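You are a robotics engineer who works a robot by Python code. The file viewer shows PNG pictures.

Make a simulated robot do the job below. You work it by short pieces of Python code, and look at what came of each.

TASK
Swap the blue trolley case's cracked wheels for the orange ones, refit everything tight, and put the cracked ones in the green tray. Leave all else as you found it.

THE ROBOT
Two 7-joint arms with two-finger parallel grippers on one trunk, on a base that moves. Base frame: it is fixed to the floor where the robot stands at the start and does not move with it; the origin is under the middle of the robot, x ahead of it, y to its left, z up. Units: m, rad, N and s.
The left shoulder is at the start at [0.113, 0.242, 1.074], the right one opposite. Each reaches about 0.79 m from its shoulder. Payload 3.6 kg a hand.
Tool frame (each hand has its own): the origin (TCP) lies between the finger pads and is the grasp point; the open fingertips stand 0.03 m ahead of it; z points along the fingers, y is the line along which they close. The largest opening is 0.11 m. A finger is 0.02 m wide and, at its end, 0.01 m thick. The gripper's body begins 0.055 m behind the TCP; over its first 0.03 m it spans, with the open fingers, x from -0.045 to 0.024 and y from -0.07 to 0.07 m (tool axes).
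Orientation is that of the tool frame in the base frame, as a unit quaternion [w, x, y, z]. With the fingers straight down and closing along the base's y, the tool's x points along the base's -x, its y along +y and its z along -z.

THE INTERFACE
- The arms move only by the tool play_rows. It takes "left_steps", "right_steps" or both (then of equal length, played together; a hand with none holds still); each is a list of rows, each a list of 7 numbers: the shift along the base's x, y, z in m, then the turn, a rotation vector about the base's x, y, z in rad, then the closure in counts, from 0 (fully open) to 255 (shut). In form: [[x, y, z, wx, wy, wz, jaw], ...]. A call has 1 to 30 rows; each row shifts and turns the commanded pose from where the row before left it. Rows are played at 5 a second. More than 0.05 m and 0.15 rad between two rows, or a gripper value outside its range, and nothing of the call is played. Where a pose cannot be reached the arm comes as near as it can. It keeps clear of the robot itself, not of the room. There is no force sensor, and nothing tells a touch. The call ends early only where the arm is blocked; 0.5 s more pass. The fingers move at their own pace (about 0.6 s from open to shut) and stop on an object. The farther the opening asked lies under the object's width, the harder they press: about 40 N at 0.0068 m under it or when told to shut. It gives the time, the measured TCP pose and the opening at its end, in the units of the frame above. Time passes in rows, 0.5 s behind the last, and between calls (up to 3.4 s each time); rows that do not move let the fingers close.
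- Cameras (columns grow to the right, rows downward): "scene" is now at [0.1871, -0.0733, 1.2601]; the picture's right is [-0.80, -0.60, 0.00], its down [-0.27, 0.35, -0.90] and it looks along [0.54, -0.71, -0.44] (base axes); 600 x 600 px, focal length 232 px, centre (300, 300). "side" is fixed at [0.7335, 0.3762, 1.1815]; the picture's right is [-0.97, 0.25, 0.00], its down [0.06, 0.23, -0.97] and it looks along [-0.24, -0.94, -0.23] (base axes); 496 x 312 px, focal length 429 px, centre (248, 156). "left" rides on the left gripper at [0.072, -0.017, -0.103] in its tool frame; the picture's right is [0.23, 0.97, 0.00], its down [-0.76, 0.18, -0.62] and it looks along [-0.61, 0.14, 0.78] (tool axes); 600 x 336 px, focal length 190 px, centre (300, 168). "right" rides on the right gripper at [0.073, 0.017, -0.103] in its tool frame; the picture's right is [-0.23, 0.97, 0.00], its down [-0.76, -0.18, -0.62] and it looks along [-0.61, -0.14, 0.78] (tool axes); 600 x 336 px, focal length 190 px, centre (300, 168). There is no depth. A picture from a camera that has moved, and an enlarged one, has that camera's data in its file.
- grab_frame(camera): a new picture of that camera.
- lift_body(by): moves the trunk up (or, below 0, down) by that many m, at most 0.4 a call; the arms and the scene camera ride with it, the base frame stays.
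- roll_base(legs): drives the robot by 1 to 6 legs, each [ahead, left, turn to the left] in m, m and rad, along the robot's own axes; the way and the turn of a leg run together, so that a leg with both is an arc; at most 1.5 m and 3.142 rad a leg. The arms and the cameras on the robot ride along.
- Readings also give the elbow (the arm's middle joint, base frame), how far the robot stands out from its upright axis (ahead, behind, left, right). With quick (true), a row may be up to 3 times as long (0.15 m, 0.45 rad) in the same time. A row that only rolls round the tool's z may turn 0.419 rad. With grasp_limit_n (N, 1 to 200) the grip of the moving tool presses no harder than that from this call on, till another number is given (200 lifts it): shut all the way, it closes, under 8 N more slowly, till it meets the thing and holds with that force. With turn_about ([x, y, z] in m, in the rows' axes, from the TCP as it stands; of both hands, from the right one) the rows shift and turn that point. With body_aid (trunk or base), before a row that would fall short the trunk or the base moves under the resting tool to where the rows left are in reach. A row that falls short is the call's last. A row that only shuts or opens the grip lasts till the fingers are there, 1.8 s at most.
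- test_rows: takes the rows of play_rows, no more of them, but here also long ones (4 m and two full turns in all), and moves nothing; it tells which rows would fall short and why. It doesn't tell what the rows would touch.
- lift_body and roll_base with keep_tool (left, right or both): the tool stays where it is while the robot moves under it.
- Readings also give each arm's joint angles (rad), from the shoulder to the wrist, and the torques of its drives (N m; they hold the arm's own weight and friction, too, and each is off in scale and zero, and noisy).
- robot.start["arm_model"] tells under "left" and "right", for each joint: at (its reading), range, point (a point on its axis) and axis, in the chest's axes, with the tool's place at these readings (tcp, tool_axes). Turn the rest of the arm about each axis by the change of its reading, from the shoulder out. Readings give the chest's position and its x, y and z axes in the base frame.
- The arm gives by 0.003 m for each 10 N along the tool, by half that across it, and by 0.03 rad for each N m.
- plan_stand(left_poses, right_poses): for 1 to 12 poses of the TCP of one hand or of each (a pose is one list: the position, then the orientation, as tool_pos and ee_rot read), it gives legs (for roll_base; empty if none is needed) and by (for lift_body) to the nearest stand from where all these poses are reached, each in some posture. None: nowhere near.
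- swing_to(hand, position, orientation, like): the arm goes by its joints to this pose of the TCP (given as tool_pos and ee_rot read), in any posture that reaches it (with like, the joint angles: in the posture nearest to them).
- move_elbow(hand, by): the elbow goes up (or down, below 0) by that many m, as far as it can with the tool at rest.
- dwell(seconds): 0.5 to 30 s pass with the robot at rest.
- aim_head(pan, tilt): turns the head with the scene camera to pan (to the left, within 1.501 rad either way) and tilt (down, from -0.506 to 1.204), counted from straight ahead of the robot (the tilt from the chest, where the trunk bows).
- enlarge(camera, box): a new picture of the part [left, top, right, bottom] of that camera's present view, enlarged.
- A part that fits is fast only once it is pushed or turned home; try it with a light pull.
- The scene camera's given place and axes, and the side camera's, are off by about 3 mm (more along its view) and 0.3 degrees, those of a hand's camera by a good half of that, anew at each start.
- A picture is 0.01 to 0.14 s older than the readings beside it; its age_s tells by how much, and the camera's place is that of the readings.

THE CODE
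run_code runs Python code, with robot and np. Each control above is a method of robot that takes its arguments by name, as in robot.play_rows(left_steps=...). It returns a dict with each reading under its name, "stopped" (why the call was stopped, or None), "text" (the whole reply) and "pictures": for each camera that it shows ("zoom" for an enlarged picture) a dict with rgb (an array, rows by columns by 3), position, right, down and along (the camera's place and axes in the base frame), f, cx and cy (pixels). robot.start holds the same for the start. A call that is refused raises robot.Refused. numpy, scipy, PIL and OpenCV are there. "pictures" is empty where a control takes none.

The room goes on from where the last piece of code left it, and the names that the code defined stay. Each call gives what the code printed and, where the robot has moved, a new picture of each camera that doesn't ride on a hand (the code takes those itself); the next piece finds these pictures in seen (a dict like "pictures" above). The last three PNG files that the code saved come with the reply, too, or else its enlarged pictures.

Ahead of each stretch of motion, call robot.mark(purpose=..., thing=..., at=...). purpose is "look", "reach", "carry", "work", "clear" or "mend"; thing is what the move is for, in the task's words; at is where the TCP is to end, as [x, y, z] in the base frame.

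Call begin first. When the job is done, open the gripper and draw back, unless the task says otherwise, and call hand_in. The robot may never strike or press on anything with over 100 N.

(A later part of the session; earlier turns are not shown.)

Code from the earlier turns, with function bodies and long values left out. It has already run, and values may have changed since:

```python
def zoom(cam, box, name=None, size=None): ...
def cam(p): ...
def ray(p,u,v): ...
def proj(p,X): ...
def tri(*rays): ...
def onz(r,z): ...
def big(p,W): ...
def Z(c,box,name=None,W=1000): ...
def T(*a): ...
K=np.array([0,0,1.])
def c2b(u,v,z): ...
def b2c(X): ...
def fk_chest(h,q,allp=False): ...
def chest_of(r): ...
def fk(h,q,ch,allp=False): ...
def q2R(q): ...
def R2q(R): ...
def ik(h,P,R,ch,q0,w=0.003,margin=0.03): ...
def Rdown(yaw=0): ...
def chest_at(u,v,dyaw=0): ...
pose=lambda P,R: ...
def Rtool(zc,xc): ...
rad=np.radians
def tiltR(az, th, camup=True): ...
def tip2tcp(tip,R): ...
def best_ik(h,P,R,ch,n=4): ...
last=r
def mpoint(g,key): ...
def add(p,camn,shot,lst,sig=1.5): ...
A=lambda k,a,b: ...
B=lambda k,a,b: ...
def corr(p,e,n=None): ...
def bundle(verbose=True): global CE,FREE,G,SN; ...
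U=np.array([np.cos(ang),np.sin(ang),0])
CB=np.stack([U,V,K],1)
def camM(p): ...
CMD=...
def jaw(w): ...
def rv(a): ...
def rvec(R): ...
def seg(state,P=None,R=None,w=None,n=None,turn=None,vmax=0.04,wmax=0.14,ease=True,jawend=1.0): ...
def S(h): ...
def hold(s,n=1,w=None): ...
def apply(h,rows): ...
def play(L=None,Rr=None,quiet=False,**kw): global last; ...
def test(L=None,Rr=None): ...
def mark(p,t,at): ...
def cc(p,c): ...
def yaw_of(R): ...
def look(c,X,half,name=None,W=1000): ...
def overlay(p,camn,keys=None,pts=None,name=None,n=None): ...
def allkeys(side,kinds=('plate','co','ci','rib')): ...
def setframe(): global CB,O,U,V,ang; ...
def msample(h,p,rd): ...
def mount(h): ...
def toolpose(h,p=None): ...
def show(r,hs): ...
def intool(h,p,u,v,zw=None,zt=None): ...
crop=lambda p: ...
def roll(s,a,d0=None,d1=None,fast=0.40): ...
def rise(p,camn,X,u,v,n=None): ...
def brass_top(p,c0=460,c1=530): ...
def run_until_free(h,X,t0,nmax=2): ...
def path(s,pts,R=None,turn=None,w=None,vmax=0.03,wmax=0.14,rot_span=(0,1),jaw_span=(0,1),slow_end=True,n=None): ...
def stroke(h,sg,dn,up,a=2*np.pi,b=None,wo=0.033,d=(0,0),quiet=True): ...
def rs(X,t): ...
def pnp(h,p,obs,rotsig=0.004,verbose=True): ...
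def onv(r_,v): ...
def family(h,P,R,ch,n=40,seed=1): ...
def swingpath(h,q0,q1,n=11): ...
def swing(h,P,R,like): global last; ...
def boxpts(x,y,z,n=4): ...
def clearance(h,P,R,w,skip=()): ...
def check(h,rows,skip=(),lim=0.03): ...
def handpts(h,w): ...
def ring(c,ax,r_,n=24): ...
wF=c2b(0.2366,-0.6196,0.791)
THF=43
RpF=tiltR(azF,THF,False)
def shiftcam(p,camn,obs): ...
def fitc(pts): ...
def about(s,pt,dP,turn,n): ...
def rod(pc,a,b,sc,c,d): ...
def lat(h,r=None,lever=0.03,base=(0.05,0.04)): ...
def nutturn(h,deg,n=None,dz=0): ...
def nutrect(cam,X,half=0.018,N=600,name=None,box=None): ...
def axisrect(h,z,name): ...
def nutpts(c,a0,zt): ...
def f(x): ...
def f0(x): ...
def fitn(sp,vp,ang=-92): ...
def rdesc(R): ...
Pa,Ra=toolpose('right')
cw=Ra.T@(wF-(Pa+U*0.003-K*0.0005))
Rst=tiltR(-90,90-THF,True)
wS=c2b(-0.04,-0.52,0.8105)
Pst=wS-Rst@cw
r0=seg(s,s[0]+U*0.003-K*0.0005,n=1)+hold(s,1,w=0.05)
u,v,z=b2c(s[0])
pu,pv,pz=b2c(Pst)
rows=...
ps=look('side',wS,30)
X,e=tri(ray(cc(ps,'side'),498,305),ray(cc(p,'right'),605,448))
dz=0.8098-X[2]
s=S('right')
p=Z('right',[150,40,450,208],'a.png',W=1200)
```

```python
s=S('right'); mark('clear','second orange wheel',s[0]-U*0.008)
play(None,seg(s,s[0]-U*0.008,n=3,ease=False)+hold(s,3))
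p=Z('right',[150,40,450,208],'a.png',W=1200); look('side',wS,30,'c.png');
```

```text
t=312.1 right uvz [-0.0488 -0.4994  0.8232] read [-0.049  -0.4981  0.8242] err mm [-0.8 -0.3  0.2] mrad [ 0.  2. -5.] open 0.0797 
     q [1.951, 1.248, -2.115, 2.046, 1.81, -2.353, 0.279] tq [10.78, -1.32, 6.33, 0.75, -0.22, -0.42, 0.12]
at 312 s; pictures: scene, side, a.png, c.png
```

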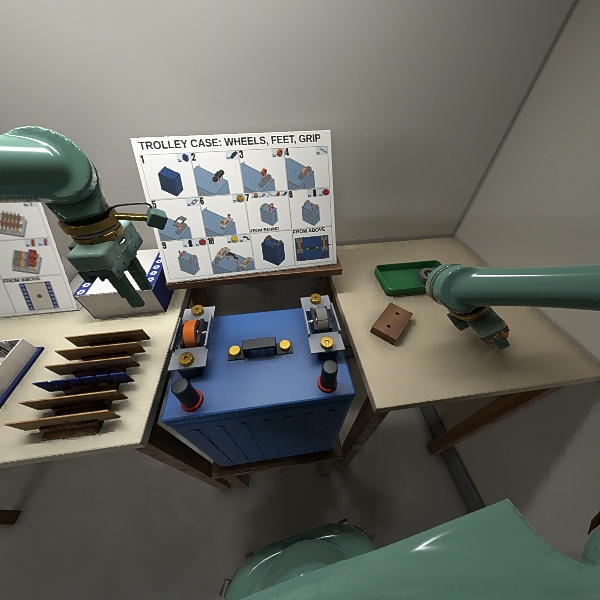

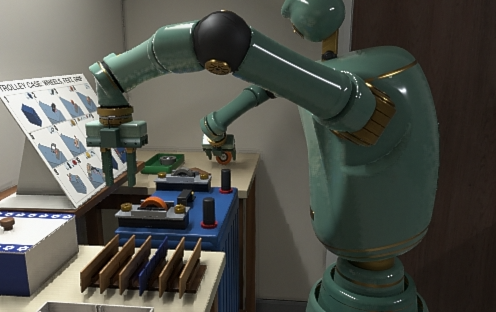

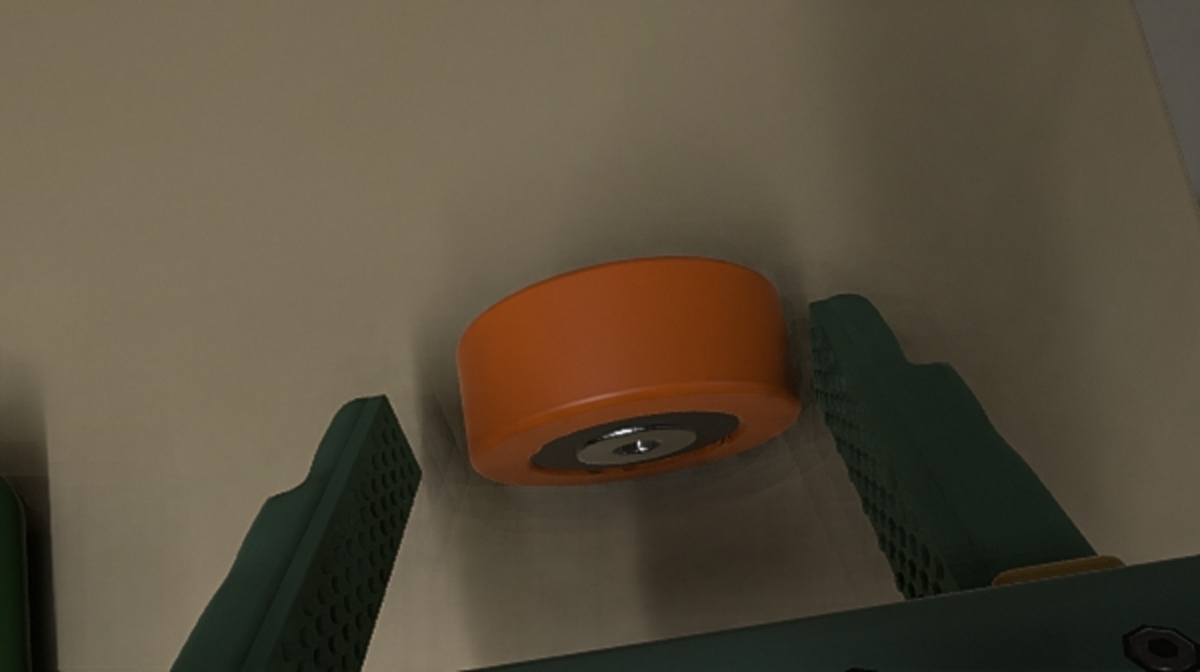

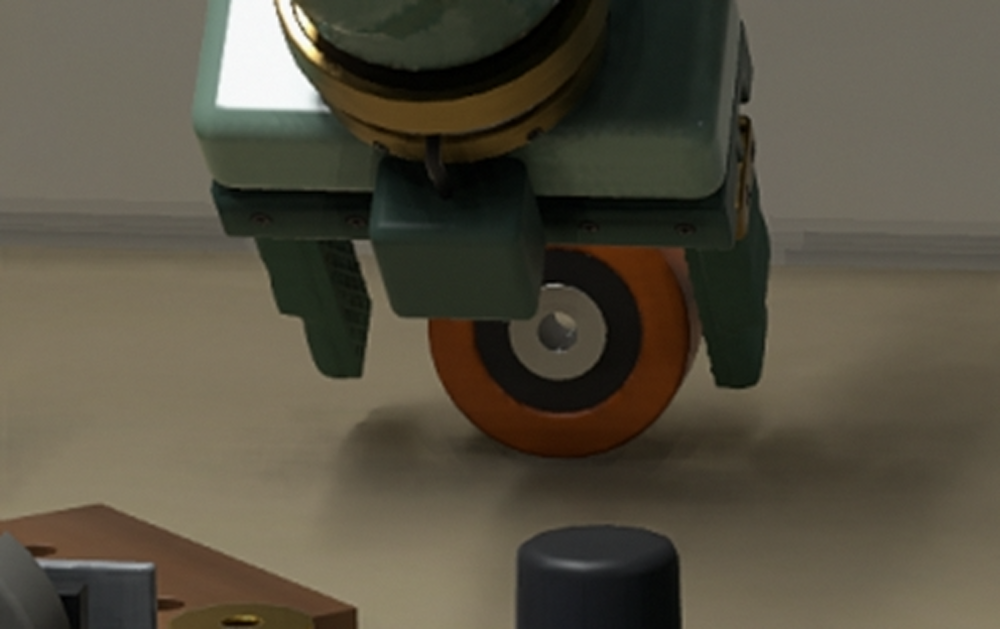

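```python
look('side',wS,30,'c.png')
nB0=mpoint(G,B('nut',-1,0)); nB1=mpoint(G,B('nut',1,0)); print(b2c(nB0),b2c(nB1))
nutrect('scene',nB0,name='a.png'); nutrect('scene',nB1,name='b.png');
```

```text
[-0.0619 -0.1349  0.8474] [ 0.0619 -0.1349  0.8474]
at 312 s; pictures: c.png, a.png, b.png
```

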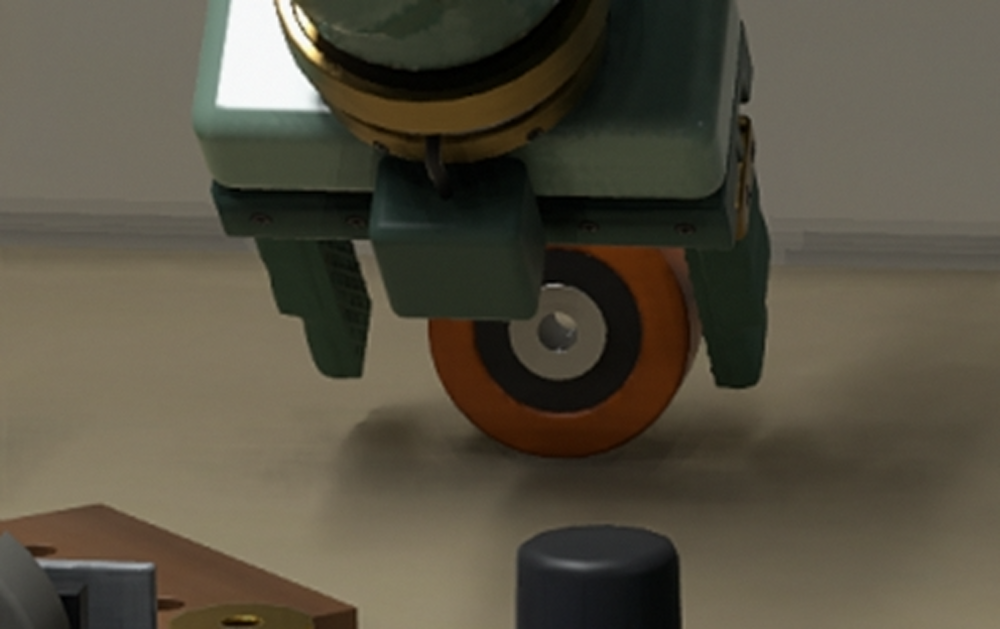

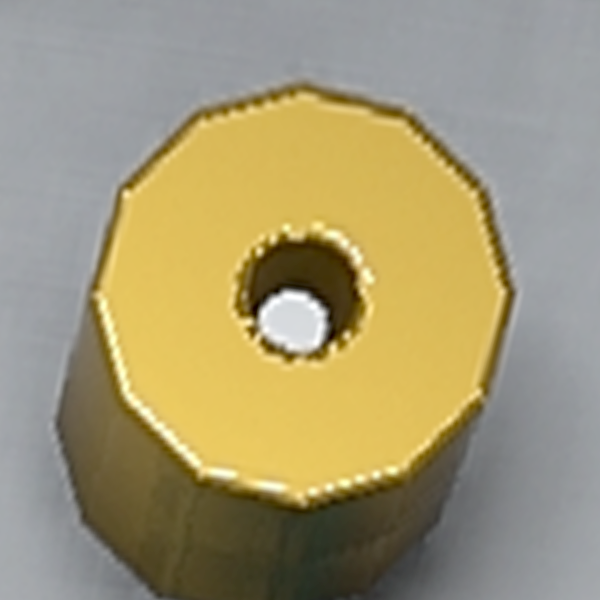

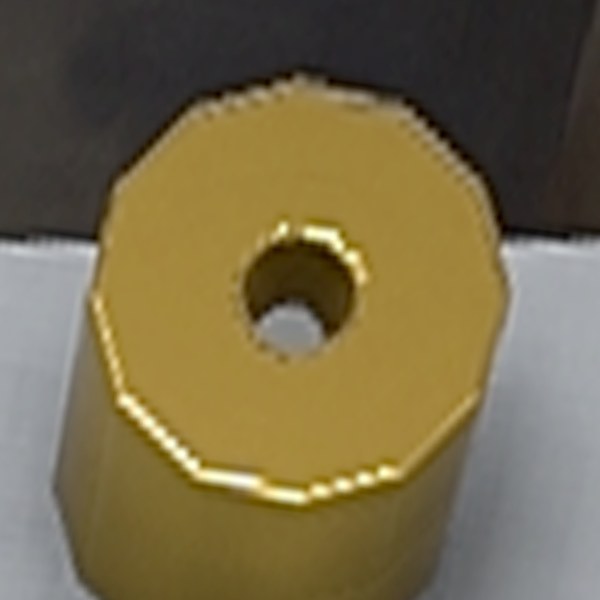

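```python
nB0=c2b(-0.0617,-0.1350,0.8474); nB1=c2b(0.0622,-0.1350,0.8474)
for y in (-45,-75):
    s=S('right'); Rn=Rdown(rad(y)); u,v,z=b2c(s[0])
    tgt=c2b(-0.0617+0.0005,-0.1350,0.893)
    rows=path(s,[c2b(u-0.001,v+0.025,z+0.04),c2b(-0.05,-0.42,0.91),c2b(-0.06,-0.22,0.93),c2b(-0.0612,-0.145,0.92),tgt],R=Rn,w=0.034,rot_span=(0.12,0.92),jaw_span=(0.2,0.6),vmax=0.045,wmax=0.25)
    print(y,len(rows),np.degrees(np.linalg.norm(rvec(Rn@CMD['right'][1].T))),check('right',rows))
    more=seg(s,tgt-K*0.0255,n=1)+[[0,0,0,0,0,np.pi/2,s[2]]]*4
    print(test(None,rows+more))
```

```text
-45 14 138.90990660798388 {'rtable': (0.023, 0), 'wB': (0.01, 13), 'footB': (0.026, 13), 'hB': (0.016, 13)}
every row is in reach
-75 16 166.25038040123326 {'rtable': (0.022, 0), 'wB': (0.008, 15), 'footB': (0.022, 15), 'hB': (0.016, 15)}
every row is in reach
at 312 s; pictures: scene, side
```

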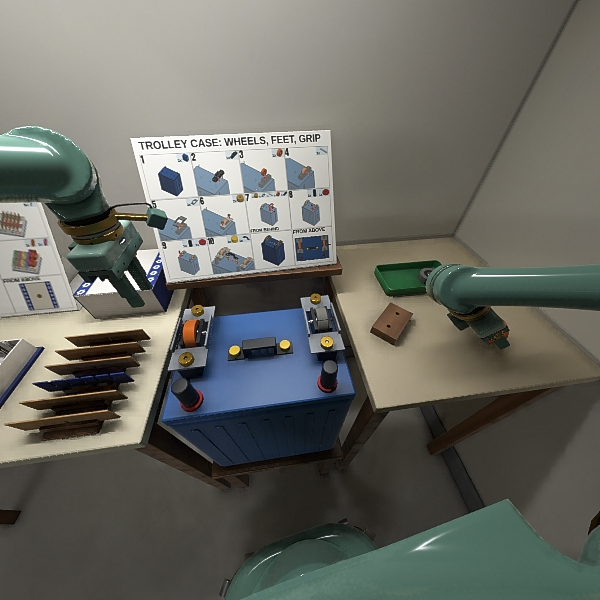

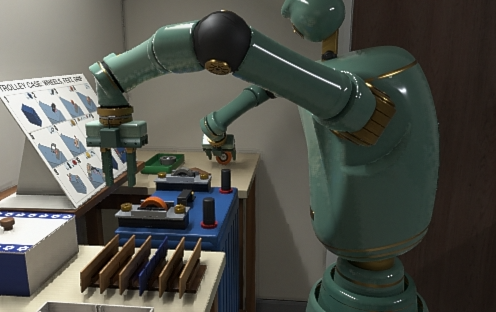

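```python
s=S('right'); Rn=Rdown(rad(-45)); u,v,z=b2c(s[0])
tgt=c2b(-0.0617+0.0005,-0.1350,0.890)
r0=seg(s,c2b(u-0.002,v+0.022,z+0.035),n=2)
rows=path(s,[c2b(-0.052,-0.42,0.905),c2b(-0.06,-0.22,0.93),c2b(-0.0612,-0.143,0.92),tgt],R=Rn,w=0.034,rot_span=(0.04,0.9),jaw_span=(0.15,0.6),vmax=0.045,wmax=0.22)
print(len(rows),check('right',r0+rows))
mark('reach','near nut of the right wheel plate',tgt); play(None,r0+rows,quick=True)
print(last['right_elbow'])
axisrect('right',0.8474,'a.png'); look('side',wS,30,'c.png'); look('side',nB0,16,'b.png');
```

```text
15 {'rtable': (0.025, 0), 'wB': (0.01, 15), 'footB': (0.026, 16), 'hB': (0.013, 16)}
t=315.9 right uvz [-0.0635 -0.1355  0.889 ] read [-0.0627 -0.1355  0.8905] err mm [-2.3 -0.5 -1. ] mrad [ 3.  2. -3.] open 0.034 
     q [2.436, 0.501, -2.232, 2.091, 2.244, -1.23, 2.564] tq [13.28, -0.34, 5.76, -1.57, 0.06, 0.21, 0.16]
[0.4144, -1.0116, 1.2168]
axis at [-0.0635 -0.1354  0.8474]
at 316 s; pictures: scene, side, a.png, c.png, b.png
```

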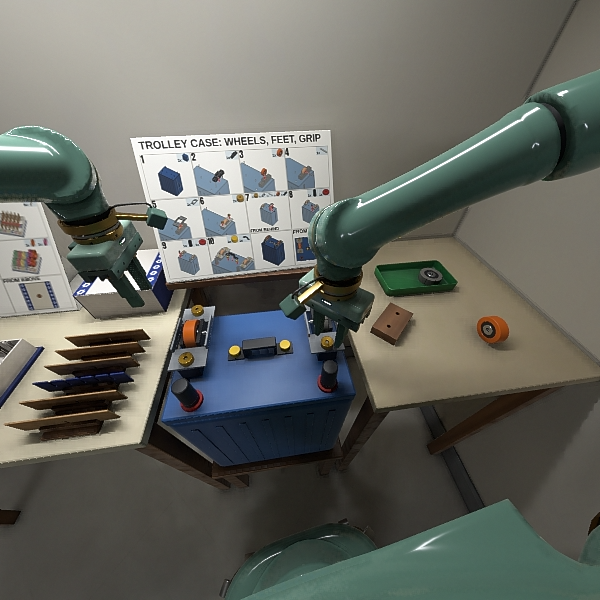

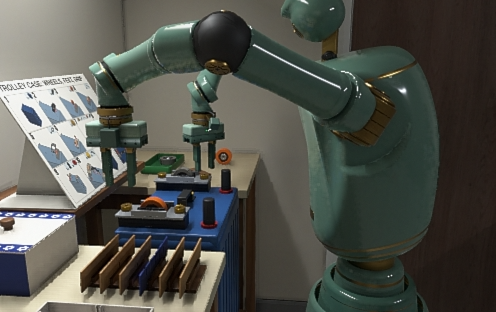

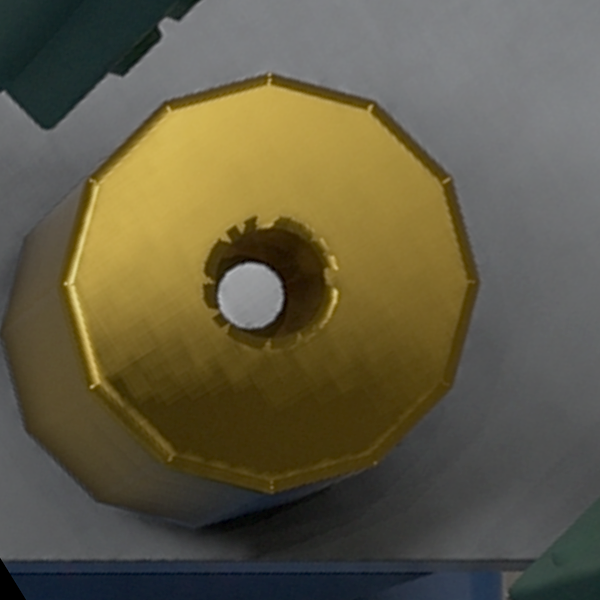

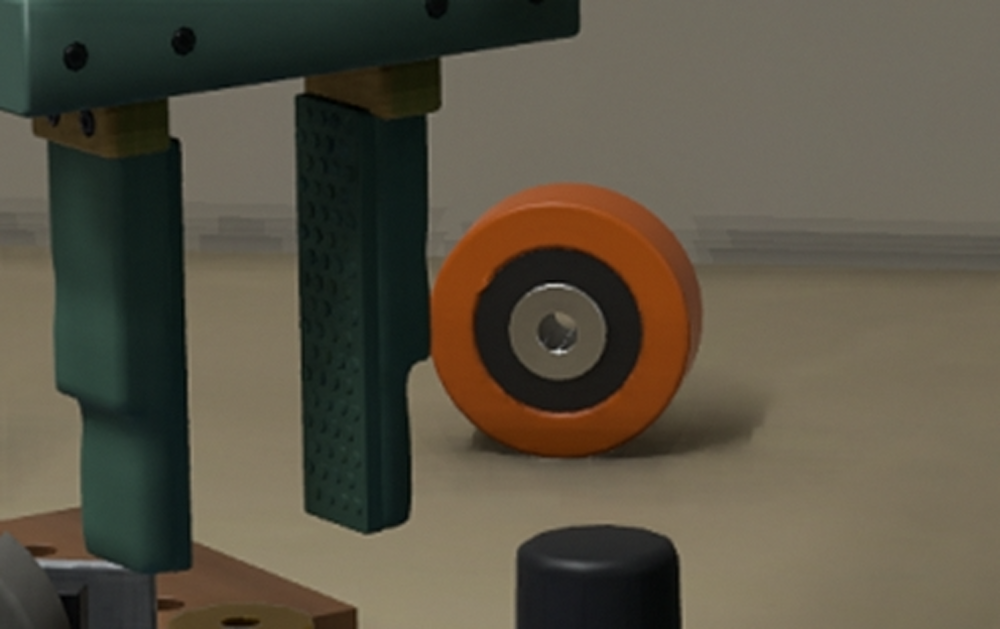

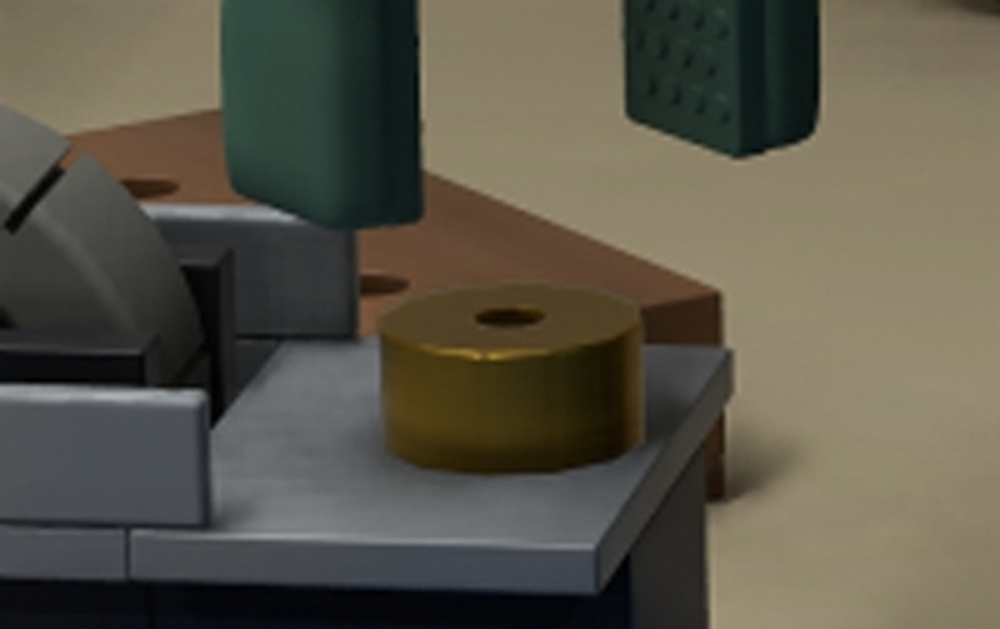

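```python
refB0=look('side',nB0,16)['rgb']; refB1=look('side',nB1,16,'b.png')['rgb']
s=S('right'); u,v,z=b2c(s[0]); tgt=c2b(u+0.0011,v+0.0013,0.8676)
mark('reach','near nut of the right wheel plate',tgt)
play(None,seg(s,tgt,n=2))
axisrect('right',0.8474,'a.png'); look('side',nB0,16,'c.png');
```

```text
t=316.6 right uvz [-0.0631 -0.134   0.868 ] read [-0.0616 -0.1327  0.8687] err mm [-3.  -0.3  0.4] mrad [ 3.  0. -2.] open 0.034 
     q [2.386, 0.485, -2.251, 2.084, 2.171, -1.187, 2.58] tq [14.25, -0.25, 5.75, -1.1, 0.07, 0.19, 0.19]
axis at [-0.0631 -0.134   0.8474]
at 317 s; pictures: scene, side, b.png, a.png, c.png
```

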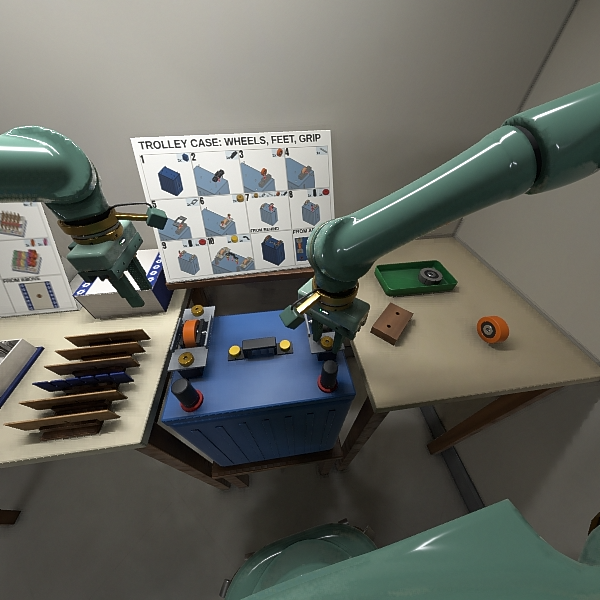

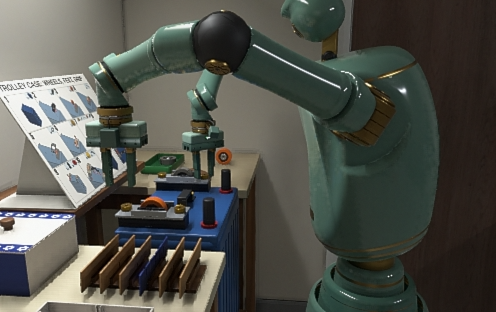

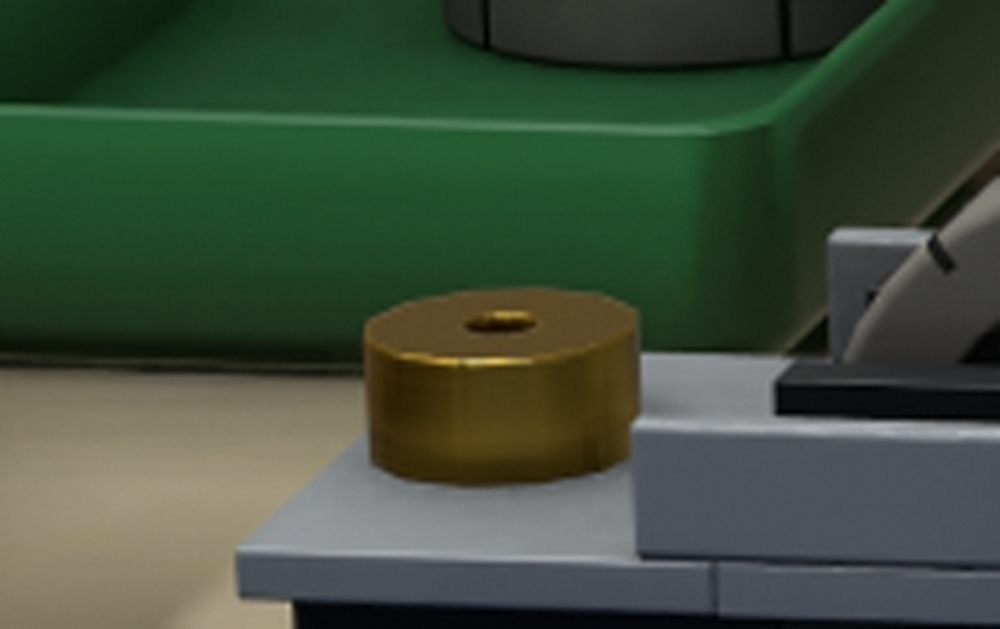

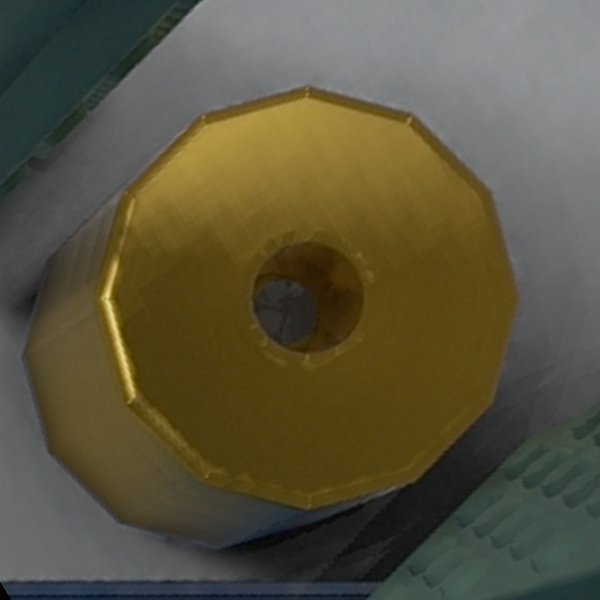

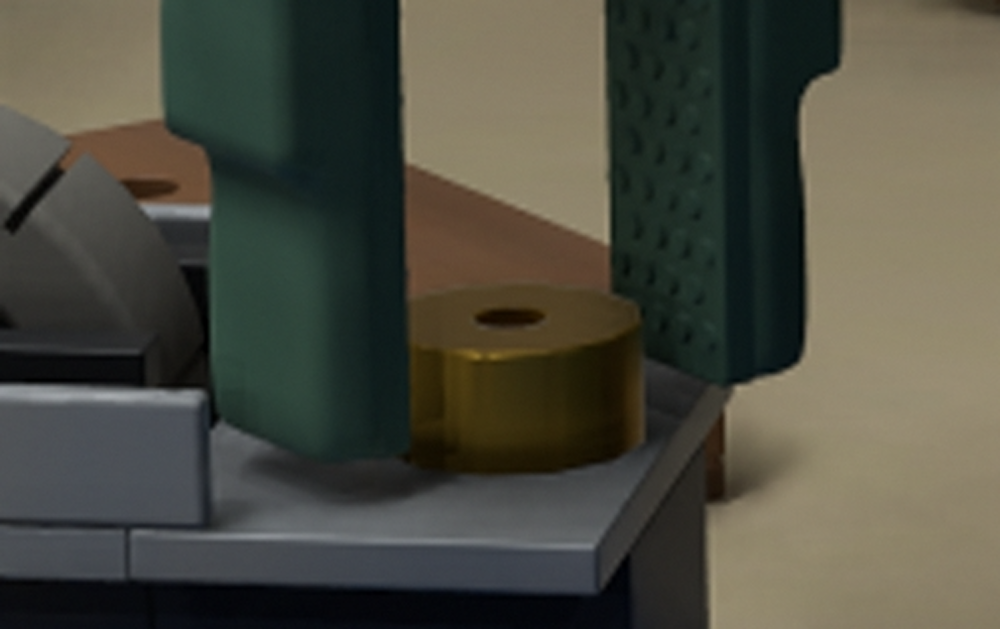

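```python
s=S('right'); mark('work','near nut of the right wheel plate',s[0]+K*0.001)
rows=hold(s,1,w=0.016)+seg(s,turn=[0,0,rad(20)],n=3,ease=False)+roll(s,rad(340),d1=[0,0,0.0008])
play(None,rows); print(lat('right',base=(0.05,0.2)),last['right_elbow'])
look('side',nB0,16,'a.png'); axisrect('right',0.8484,'b.png');
```

```text
t=321.5 right uvz [-0.0622 -0.1345  0.8699] read [-0.0622 -0.1349  0.8704] err mm [-2.1 -0.8  1.5] mrad [-1. -3. -2.] open 0.024 
     q [1.361, 0.571, -1.072, 2.08, 2.335, -2.546, -3.0] tq [13.03, 0.77, 5.34, 2.08, 0.13, 0.04, 0.16]
[0.6 2.2] [0.4149, -1.028, 0.9623]
axis at [-0.0621 -0.1345  0.8484]
at 322 s; pictures: scene, side, a.png, b.png
```

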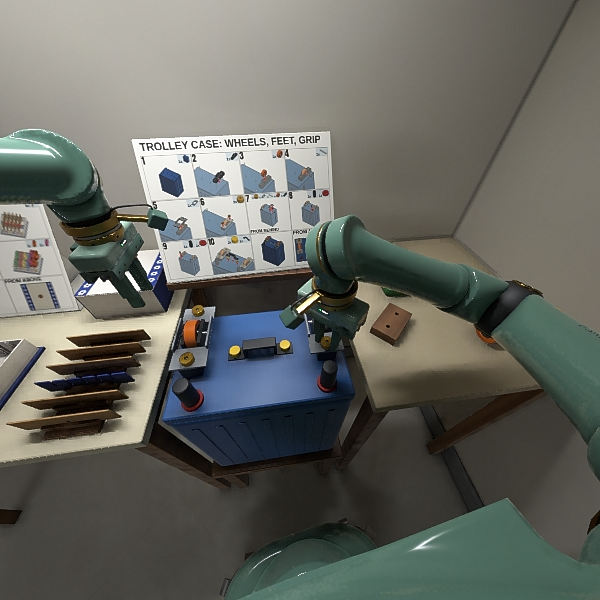

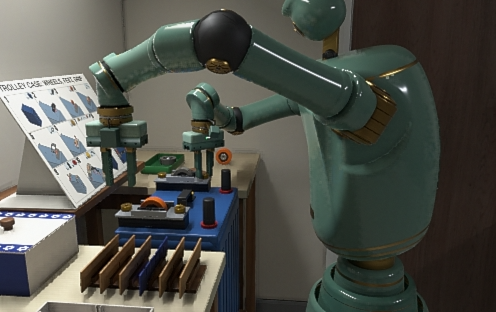

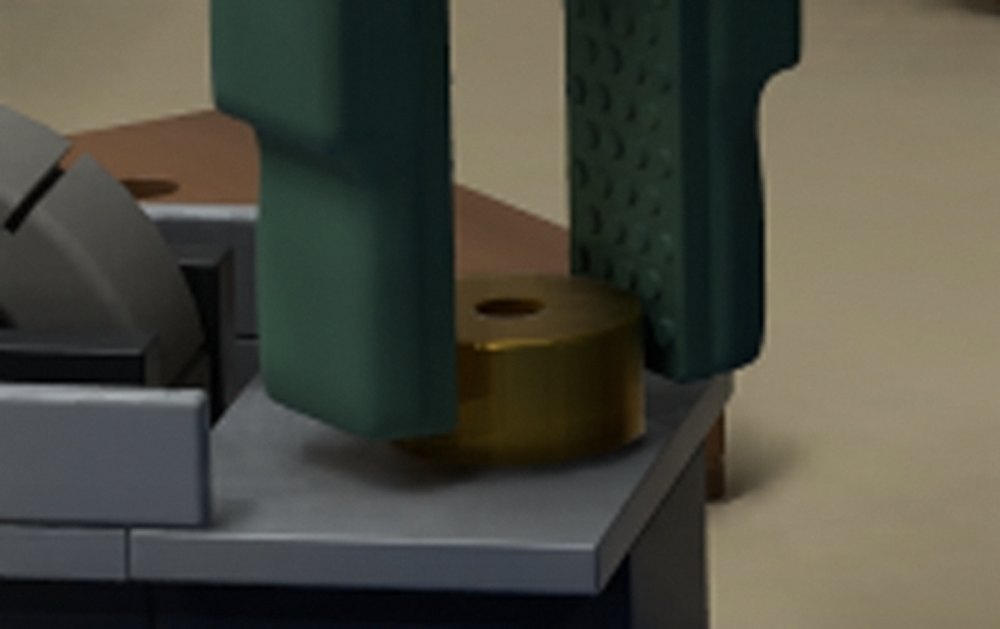

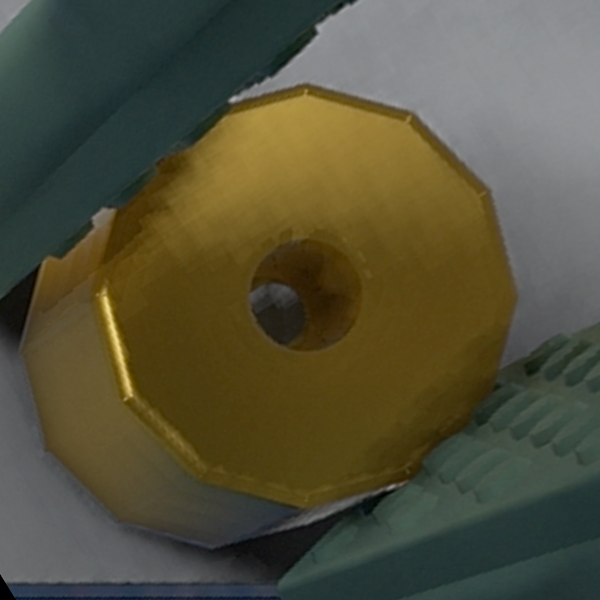

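```python
mark('work','near nut of the right wheel plate',CMD['right'][0]+K*0.005)
stroke('right',1,0.0,0.001,a=rad(375),b=rad(390)); print(lat('right',base=(0.05,0.2)),last['right_elbow'])
stroke('right',1,0.0,0.001,a=rad(375),b=rad(360)); print(lat('right',base=(0.05,0.2)),last['right_elbow'])
look('side',nB0,16,'b.png')
stroke('right',1,0.0,0.004,a=rad(390),b=rad(390)); print(lat('right',base=(0.05,0.2)),last['right_elbow'])
look('side',nB0,16,'a.png');
```

```text
t=330.6 right uvz [-0.0617 -0.1334  0.8699] read [-0.0613 -0.1342  0.8708] err mm [-1.6  0.3  0.5] mrad [ 3. -1.  2.] open 0.0238 
     q [1.567, 0.639, -1.3, 2.082, 2.211, -2.204, -2.943] tq [13.03, 0.22, 6.52, 0.21, -0.29, -0.22, 0.12]
[-1.5  1.6] [0.4196, -1.0472, 1.0105]
t=339.9 right uvz [-0.0617 -0.1339  0.8723] read [-0.062  -0.1338  0.8707] err mm [-1.6 -0.2  1.9] mrad [0. 2. 0.] open 0.024 
     q [1.367, 0.572, -1.072, 2.08, 2.34, -2.541, -3.005] tq [13.29, 1.52, 6.29, 1.37, -0.12, -0.51, 0.2]
[-0.3  5.8] [0.4156, -1.0283, 0.961]
t=349.3 right uvz [-0.0607 -0.134   0.8761] read [-0.0618 -0.1339  0.8757] err mm [-0.6 -0.3  1.7] mrad [ 2. -5. -3.] open 0.0239 
     q [1.393, 0.578, -1.087, 2.084, 2.342, -2.52, -3.007] tq [13.65, -1.2, 6.2, 2.03, 0.15, 0.48, 0.17]
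[ 0.3 -2. ] [0.4192, -1.0293, 0.9722]
at 349 s; pictures: scene, side, b.png, a.png
```

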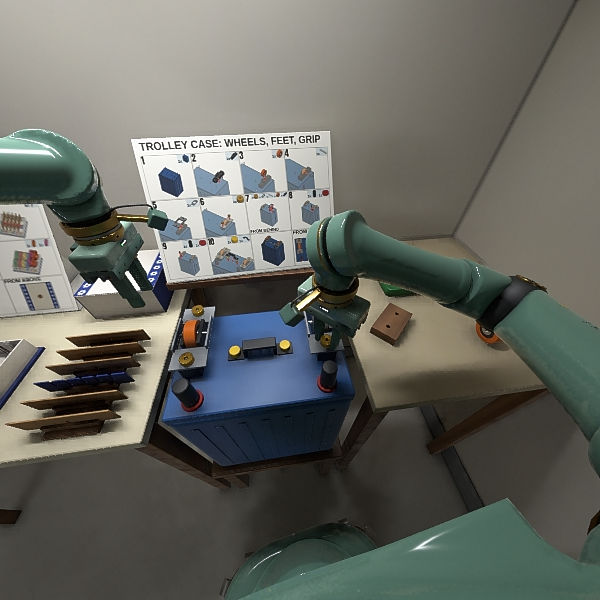

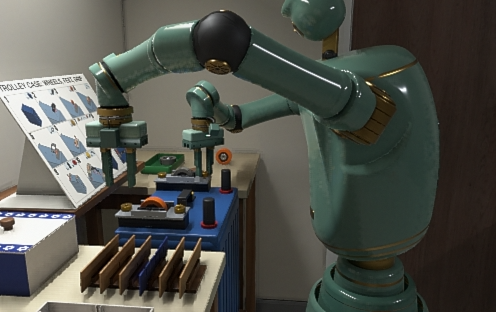

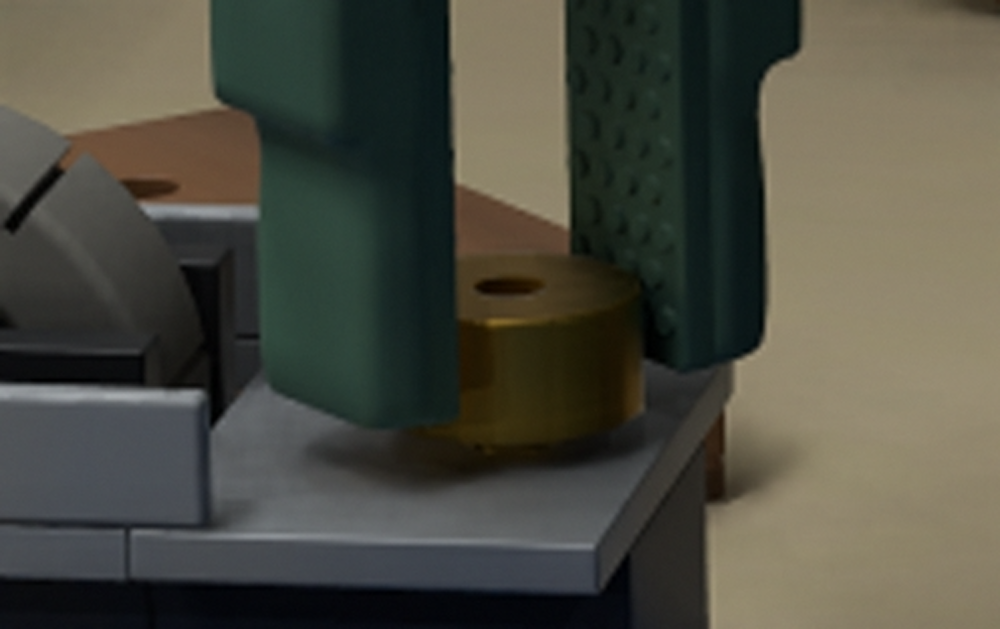

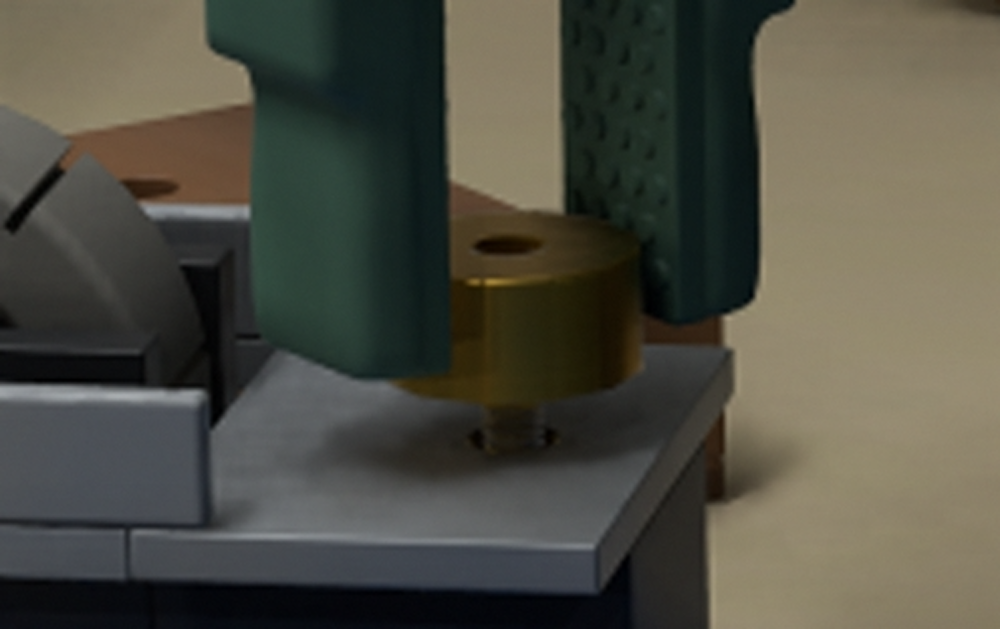

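```python
s=S('right'); tgt=c2b(0.039,-0.010,0.8340); u,v,z=b2c(s[0])
r0=seg(s,s[0]+K*0.012,n=1)
rows=path(s,[c2b(-0.05,-0.10,0.897),c2b(-0.005,-0.05,0.893),c2b(0.035,-0.014,0.865),tgt+K*0.012],turn=[0,0,rad(-195)],rot_span=(0.0,0.95),vmax=0.03,wmax=0.36)
r1=seg(s,tgt,n=2)
print(len(rows),check('right',r0+rows+r1,skip=('case',))); t_=test(None,r0+rows+r1); print(t_)
if t_.startswith('every'):
    mark('carry','near nut of the right wheel plate',tgt); play(None,r0+rows+r1,quick=True)
    look('side',tgt-K*0.025,20,'a.png'); look('scene',tgt-K*0.025,25,'b.png'); axisrect('right',0.8135,'c.png')
```

```text
12 {'footB': (0.027, 0), 'hB': (0.003, 0), 'wB': (0.01, 0), 'handle': (0.03, 7)}
every row is in reach
t=353.0 right uvz [ 0.0388 -0.0124  0.8356] read [ 0.0374 -0.0118  0.8343] err mm [-0.2 -2.4  1.6] mrad [-3.  5. -3.] open 0.0239 
     q [1.826, 0.183, -1.716, 1.351, 2.122, -1.717, -0.286] tq [17.69, -0.16, 7.28, 0.15, 0.09, 0.07, 0.14]
axis at [ 0.0387 -0.0125  0.8135]
at 353 s; pictures: scene, side, a.png, b.png, c.png
```

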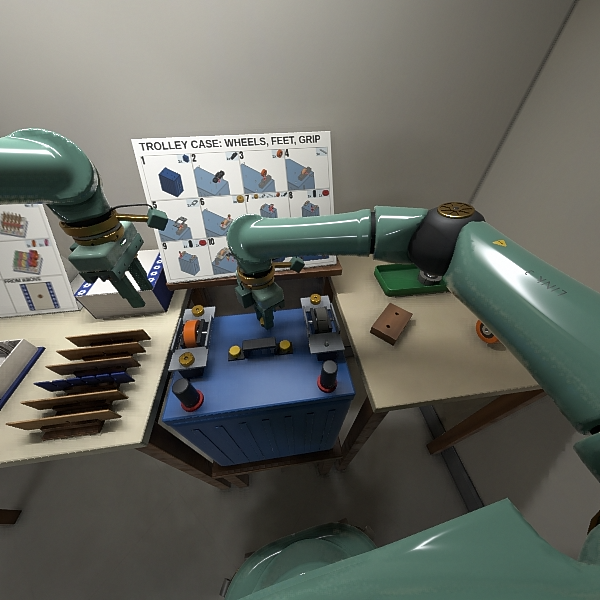

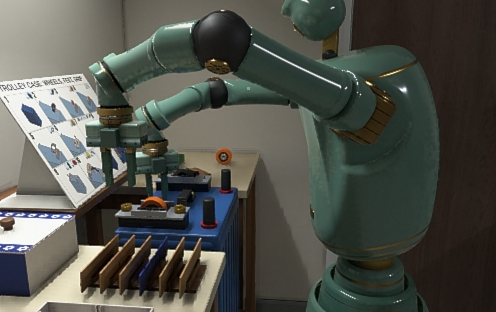

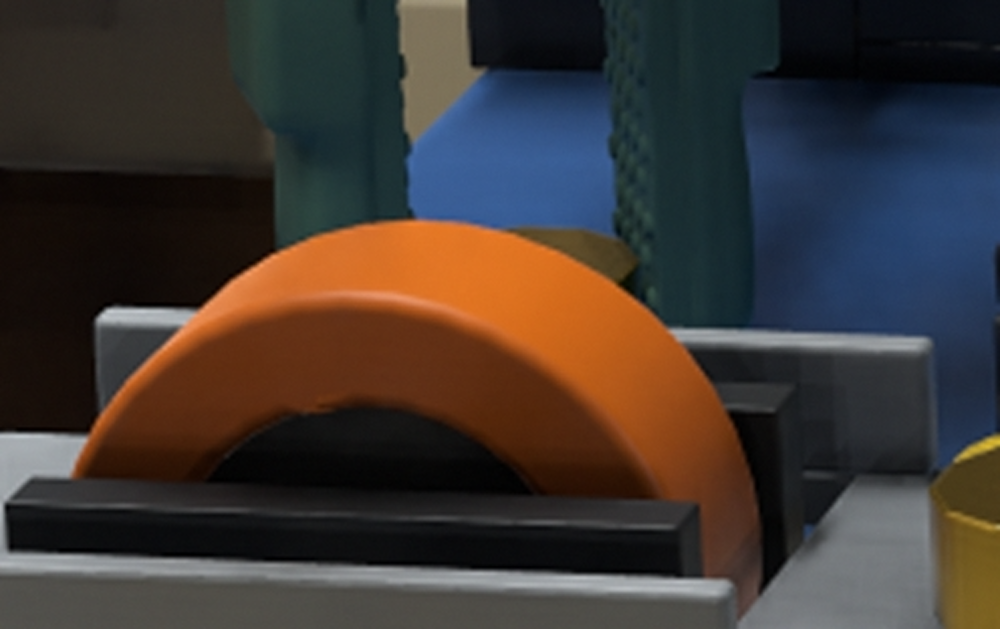

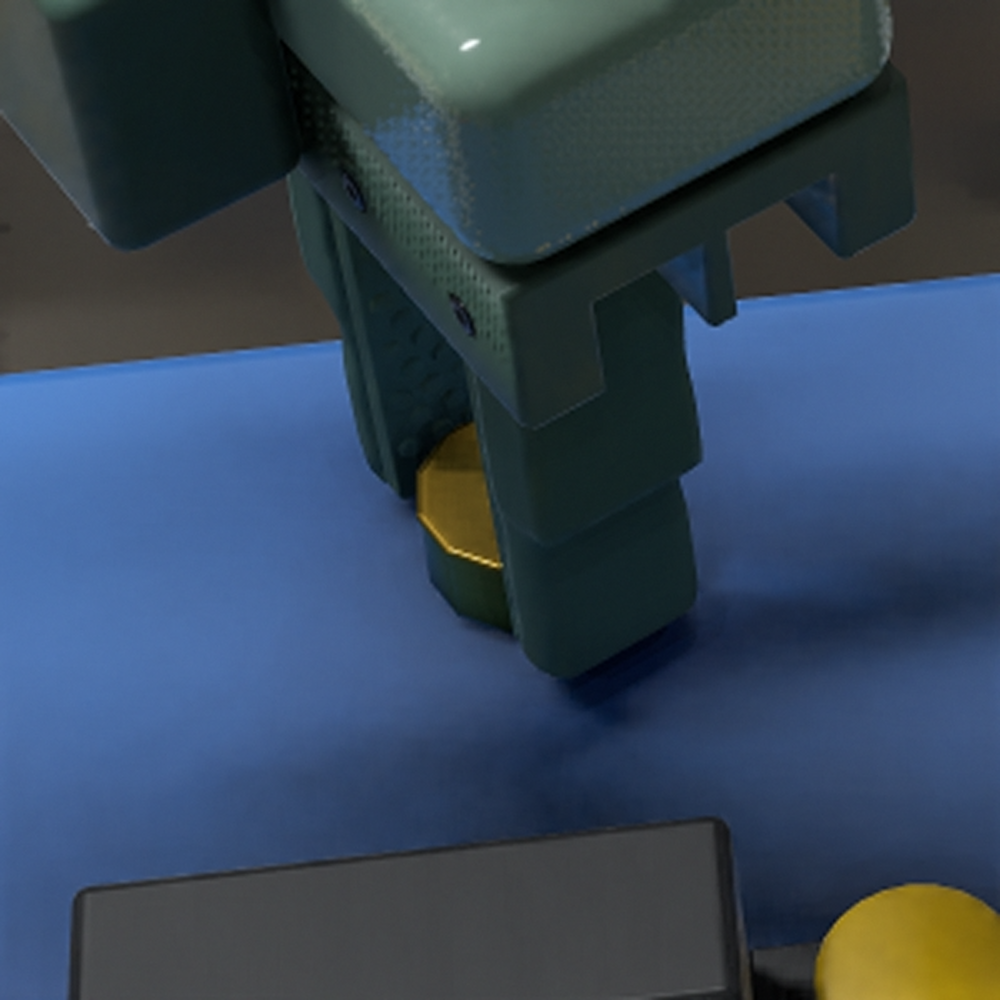

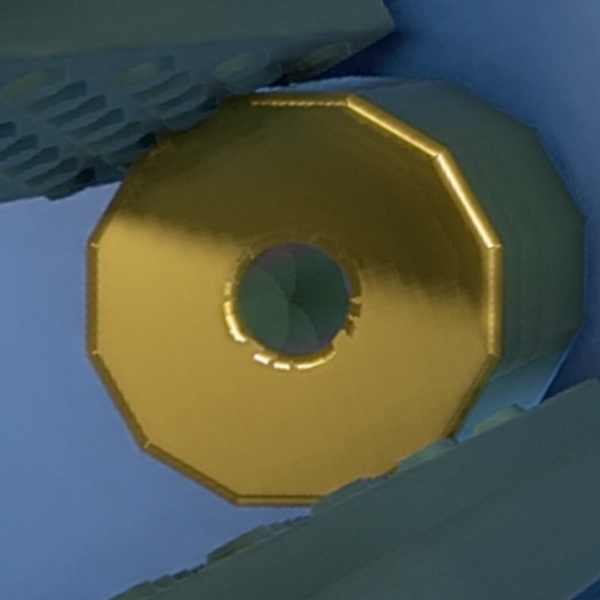

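```python
s=S('right'); u,v,z=b2c(s[0]); tgt=c2b(0.0622+0.0012,-0.1350+0.0008,0.888)
r0=hold(s,1,w=0.034)+seg(s,s[0]+K*0.02,n=1)
rows=path(s,[c2b(0.048,-0.04,0.89),c2b(0.062,-0.10,0.905),c2b(0.0634,-0.130,0.902),tgt],turn=[0,0,rad(-195)],rot_span=(0.0,0.93),vmax=0.03,wmax=0.36)
print(len(rows),check('right',r0+rows,skip=('case',))); t_=test(None,r0+rows+[[0,0,-0.02,0,0,0,s[2]]]+[[0,0,0,0,0,rad(375)/4,s[2]]]*4); print(t_)
if t_.startswith('every'):
    mark('reach','far nut of the right wheel plate',tgt); play(None,r0+rows,quick=True)
    axisrect('right',0.8474,'a.png'); look('side',nB1,16,'b.png')
```

```text
12 {'handle': (0.028, 0), 'hB': (0.011, 13), 'wB': (0.01, 13)}
every row is in reach
t=356.4 right uvz [ 0.0612 -0.1348  0.8868] read [ 0.0624 -0.1344  0.887 ] err mm [-2.2 -0.6 -1.2] mrad [ 5. -4.  0.] open 0.034 
     q [2.288, 0.4, -2.236, 1.559, 2.41, -1.339, 2.717] tq [16.74, -0.96, 6.15, -2.62, 0.07, 0.15, 0.1]
axis at [ 0.0614 -0.1346  0.8474]
at 356 s; pictures: scene, side, a.png, b.png
```

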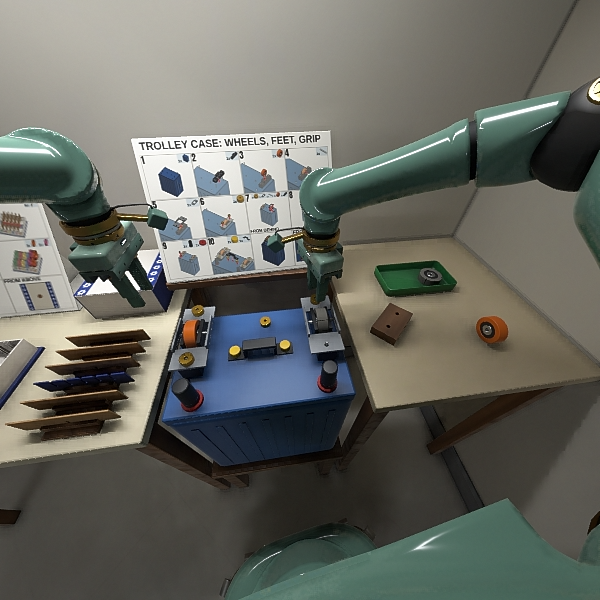

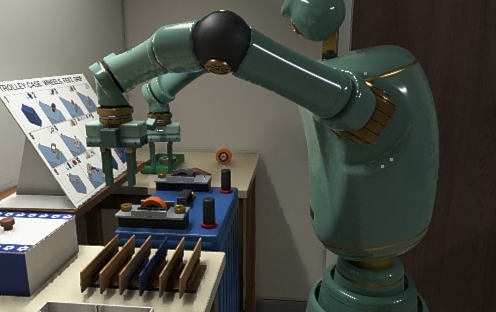

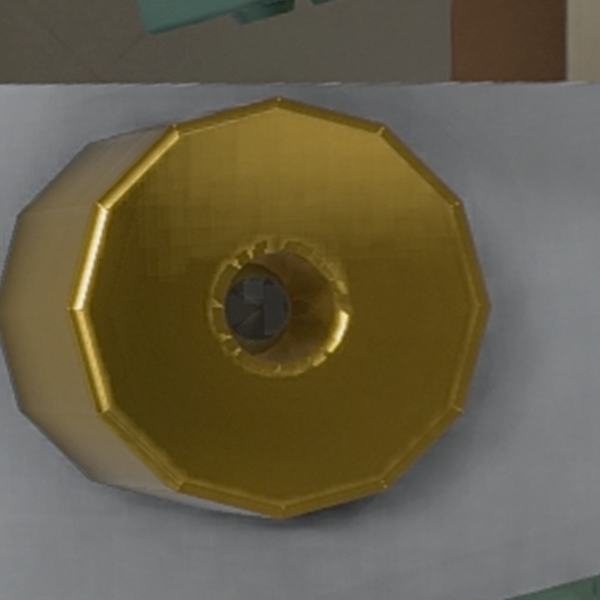

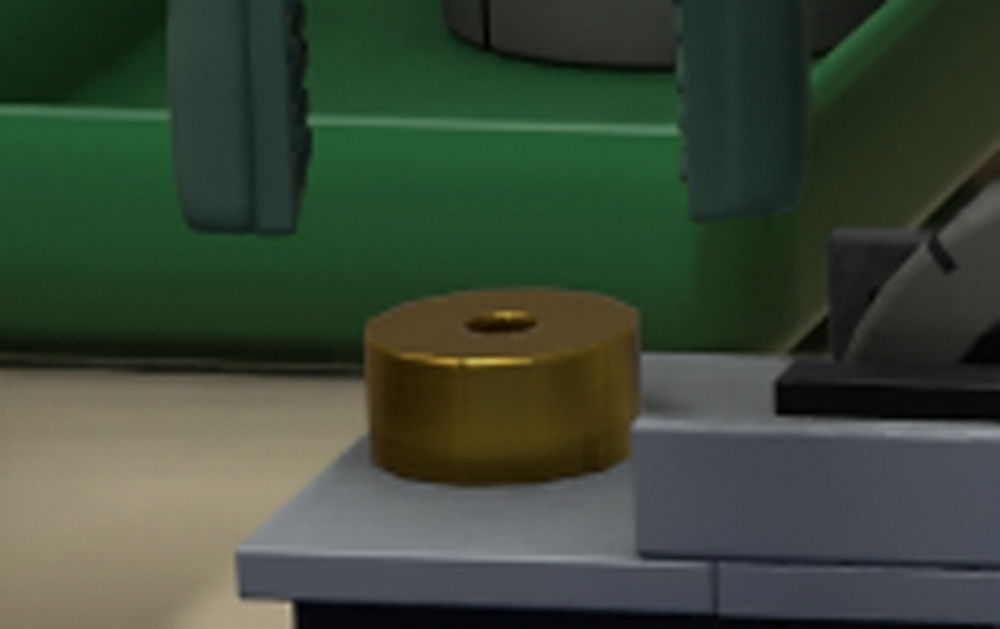

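```python
s=S('right'); u,v,z=b2c(s[0]); tgt=c2b(u-0.0004,v+0.0008,0.8672)
mark('reach','far nut of the right wheel plate',tgt)
play(None,seg(s,tgt,n=2)); axisrect('right',0.8474,'a.png')
s=S('right'); print(test(None,[[0,0,0,0,0,rad(-15),s[2]]]+[[0,0,0,0,0,rad(390)/4,s[2]]]*4))
```

```text
t=357.3 right uvz [ 0.0624 -0.1336  0.8663] read [ 0.0619 -0.1336  0.866 ] err mm [-0.6 -0.2 -0.9] mrad [ 3. -6.  2.] open 0.034 
     q [2.246, 0.393, -2.244, 1.553, 2.365, -1.299, 2.714] tq [17.45, 0.03, 5.94, -2.06, 0.04, 0.19, 0.2]
axis at [ 0.0626 -0.1336  0.8474]
every row is in reach
at 357 s; pictures: scene, side, a.png
```

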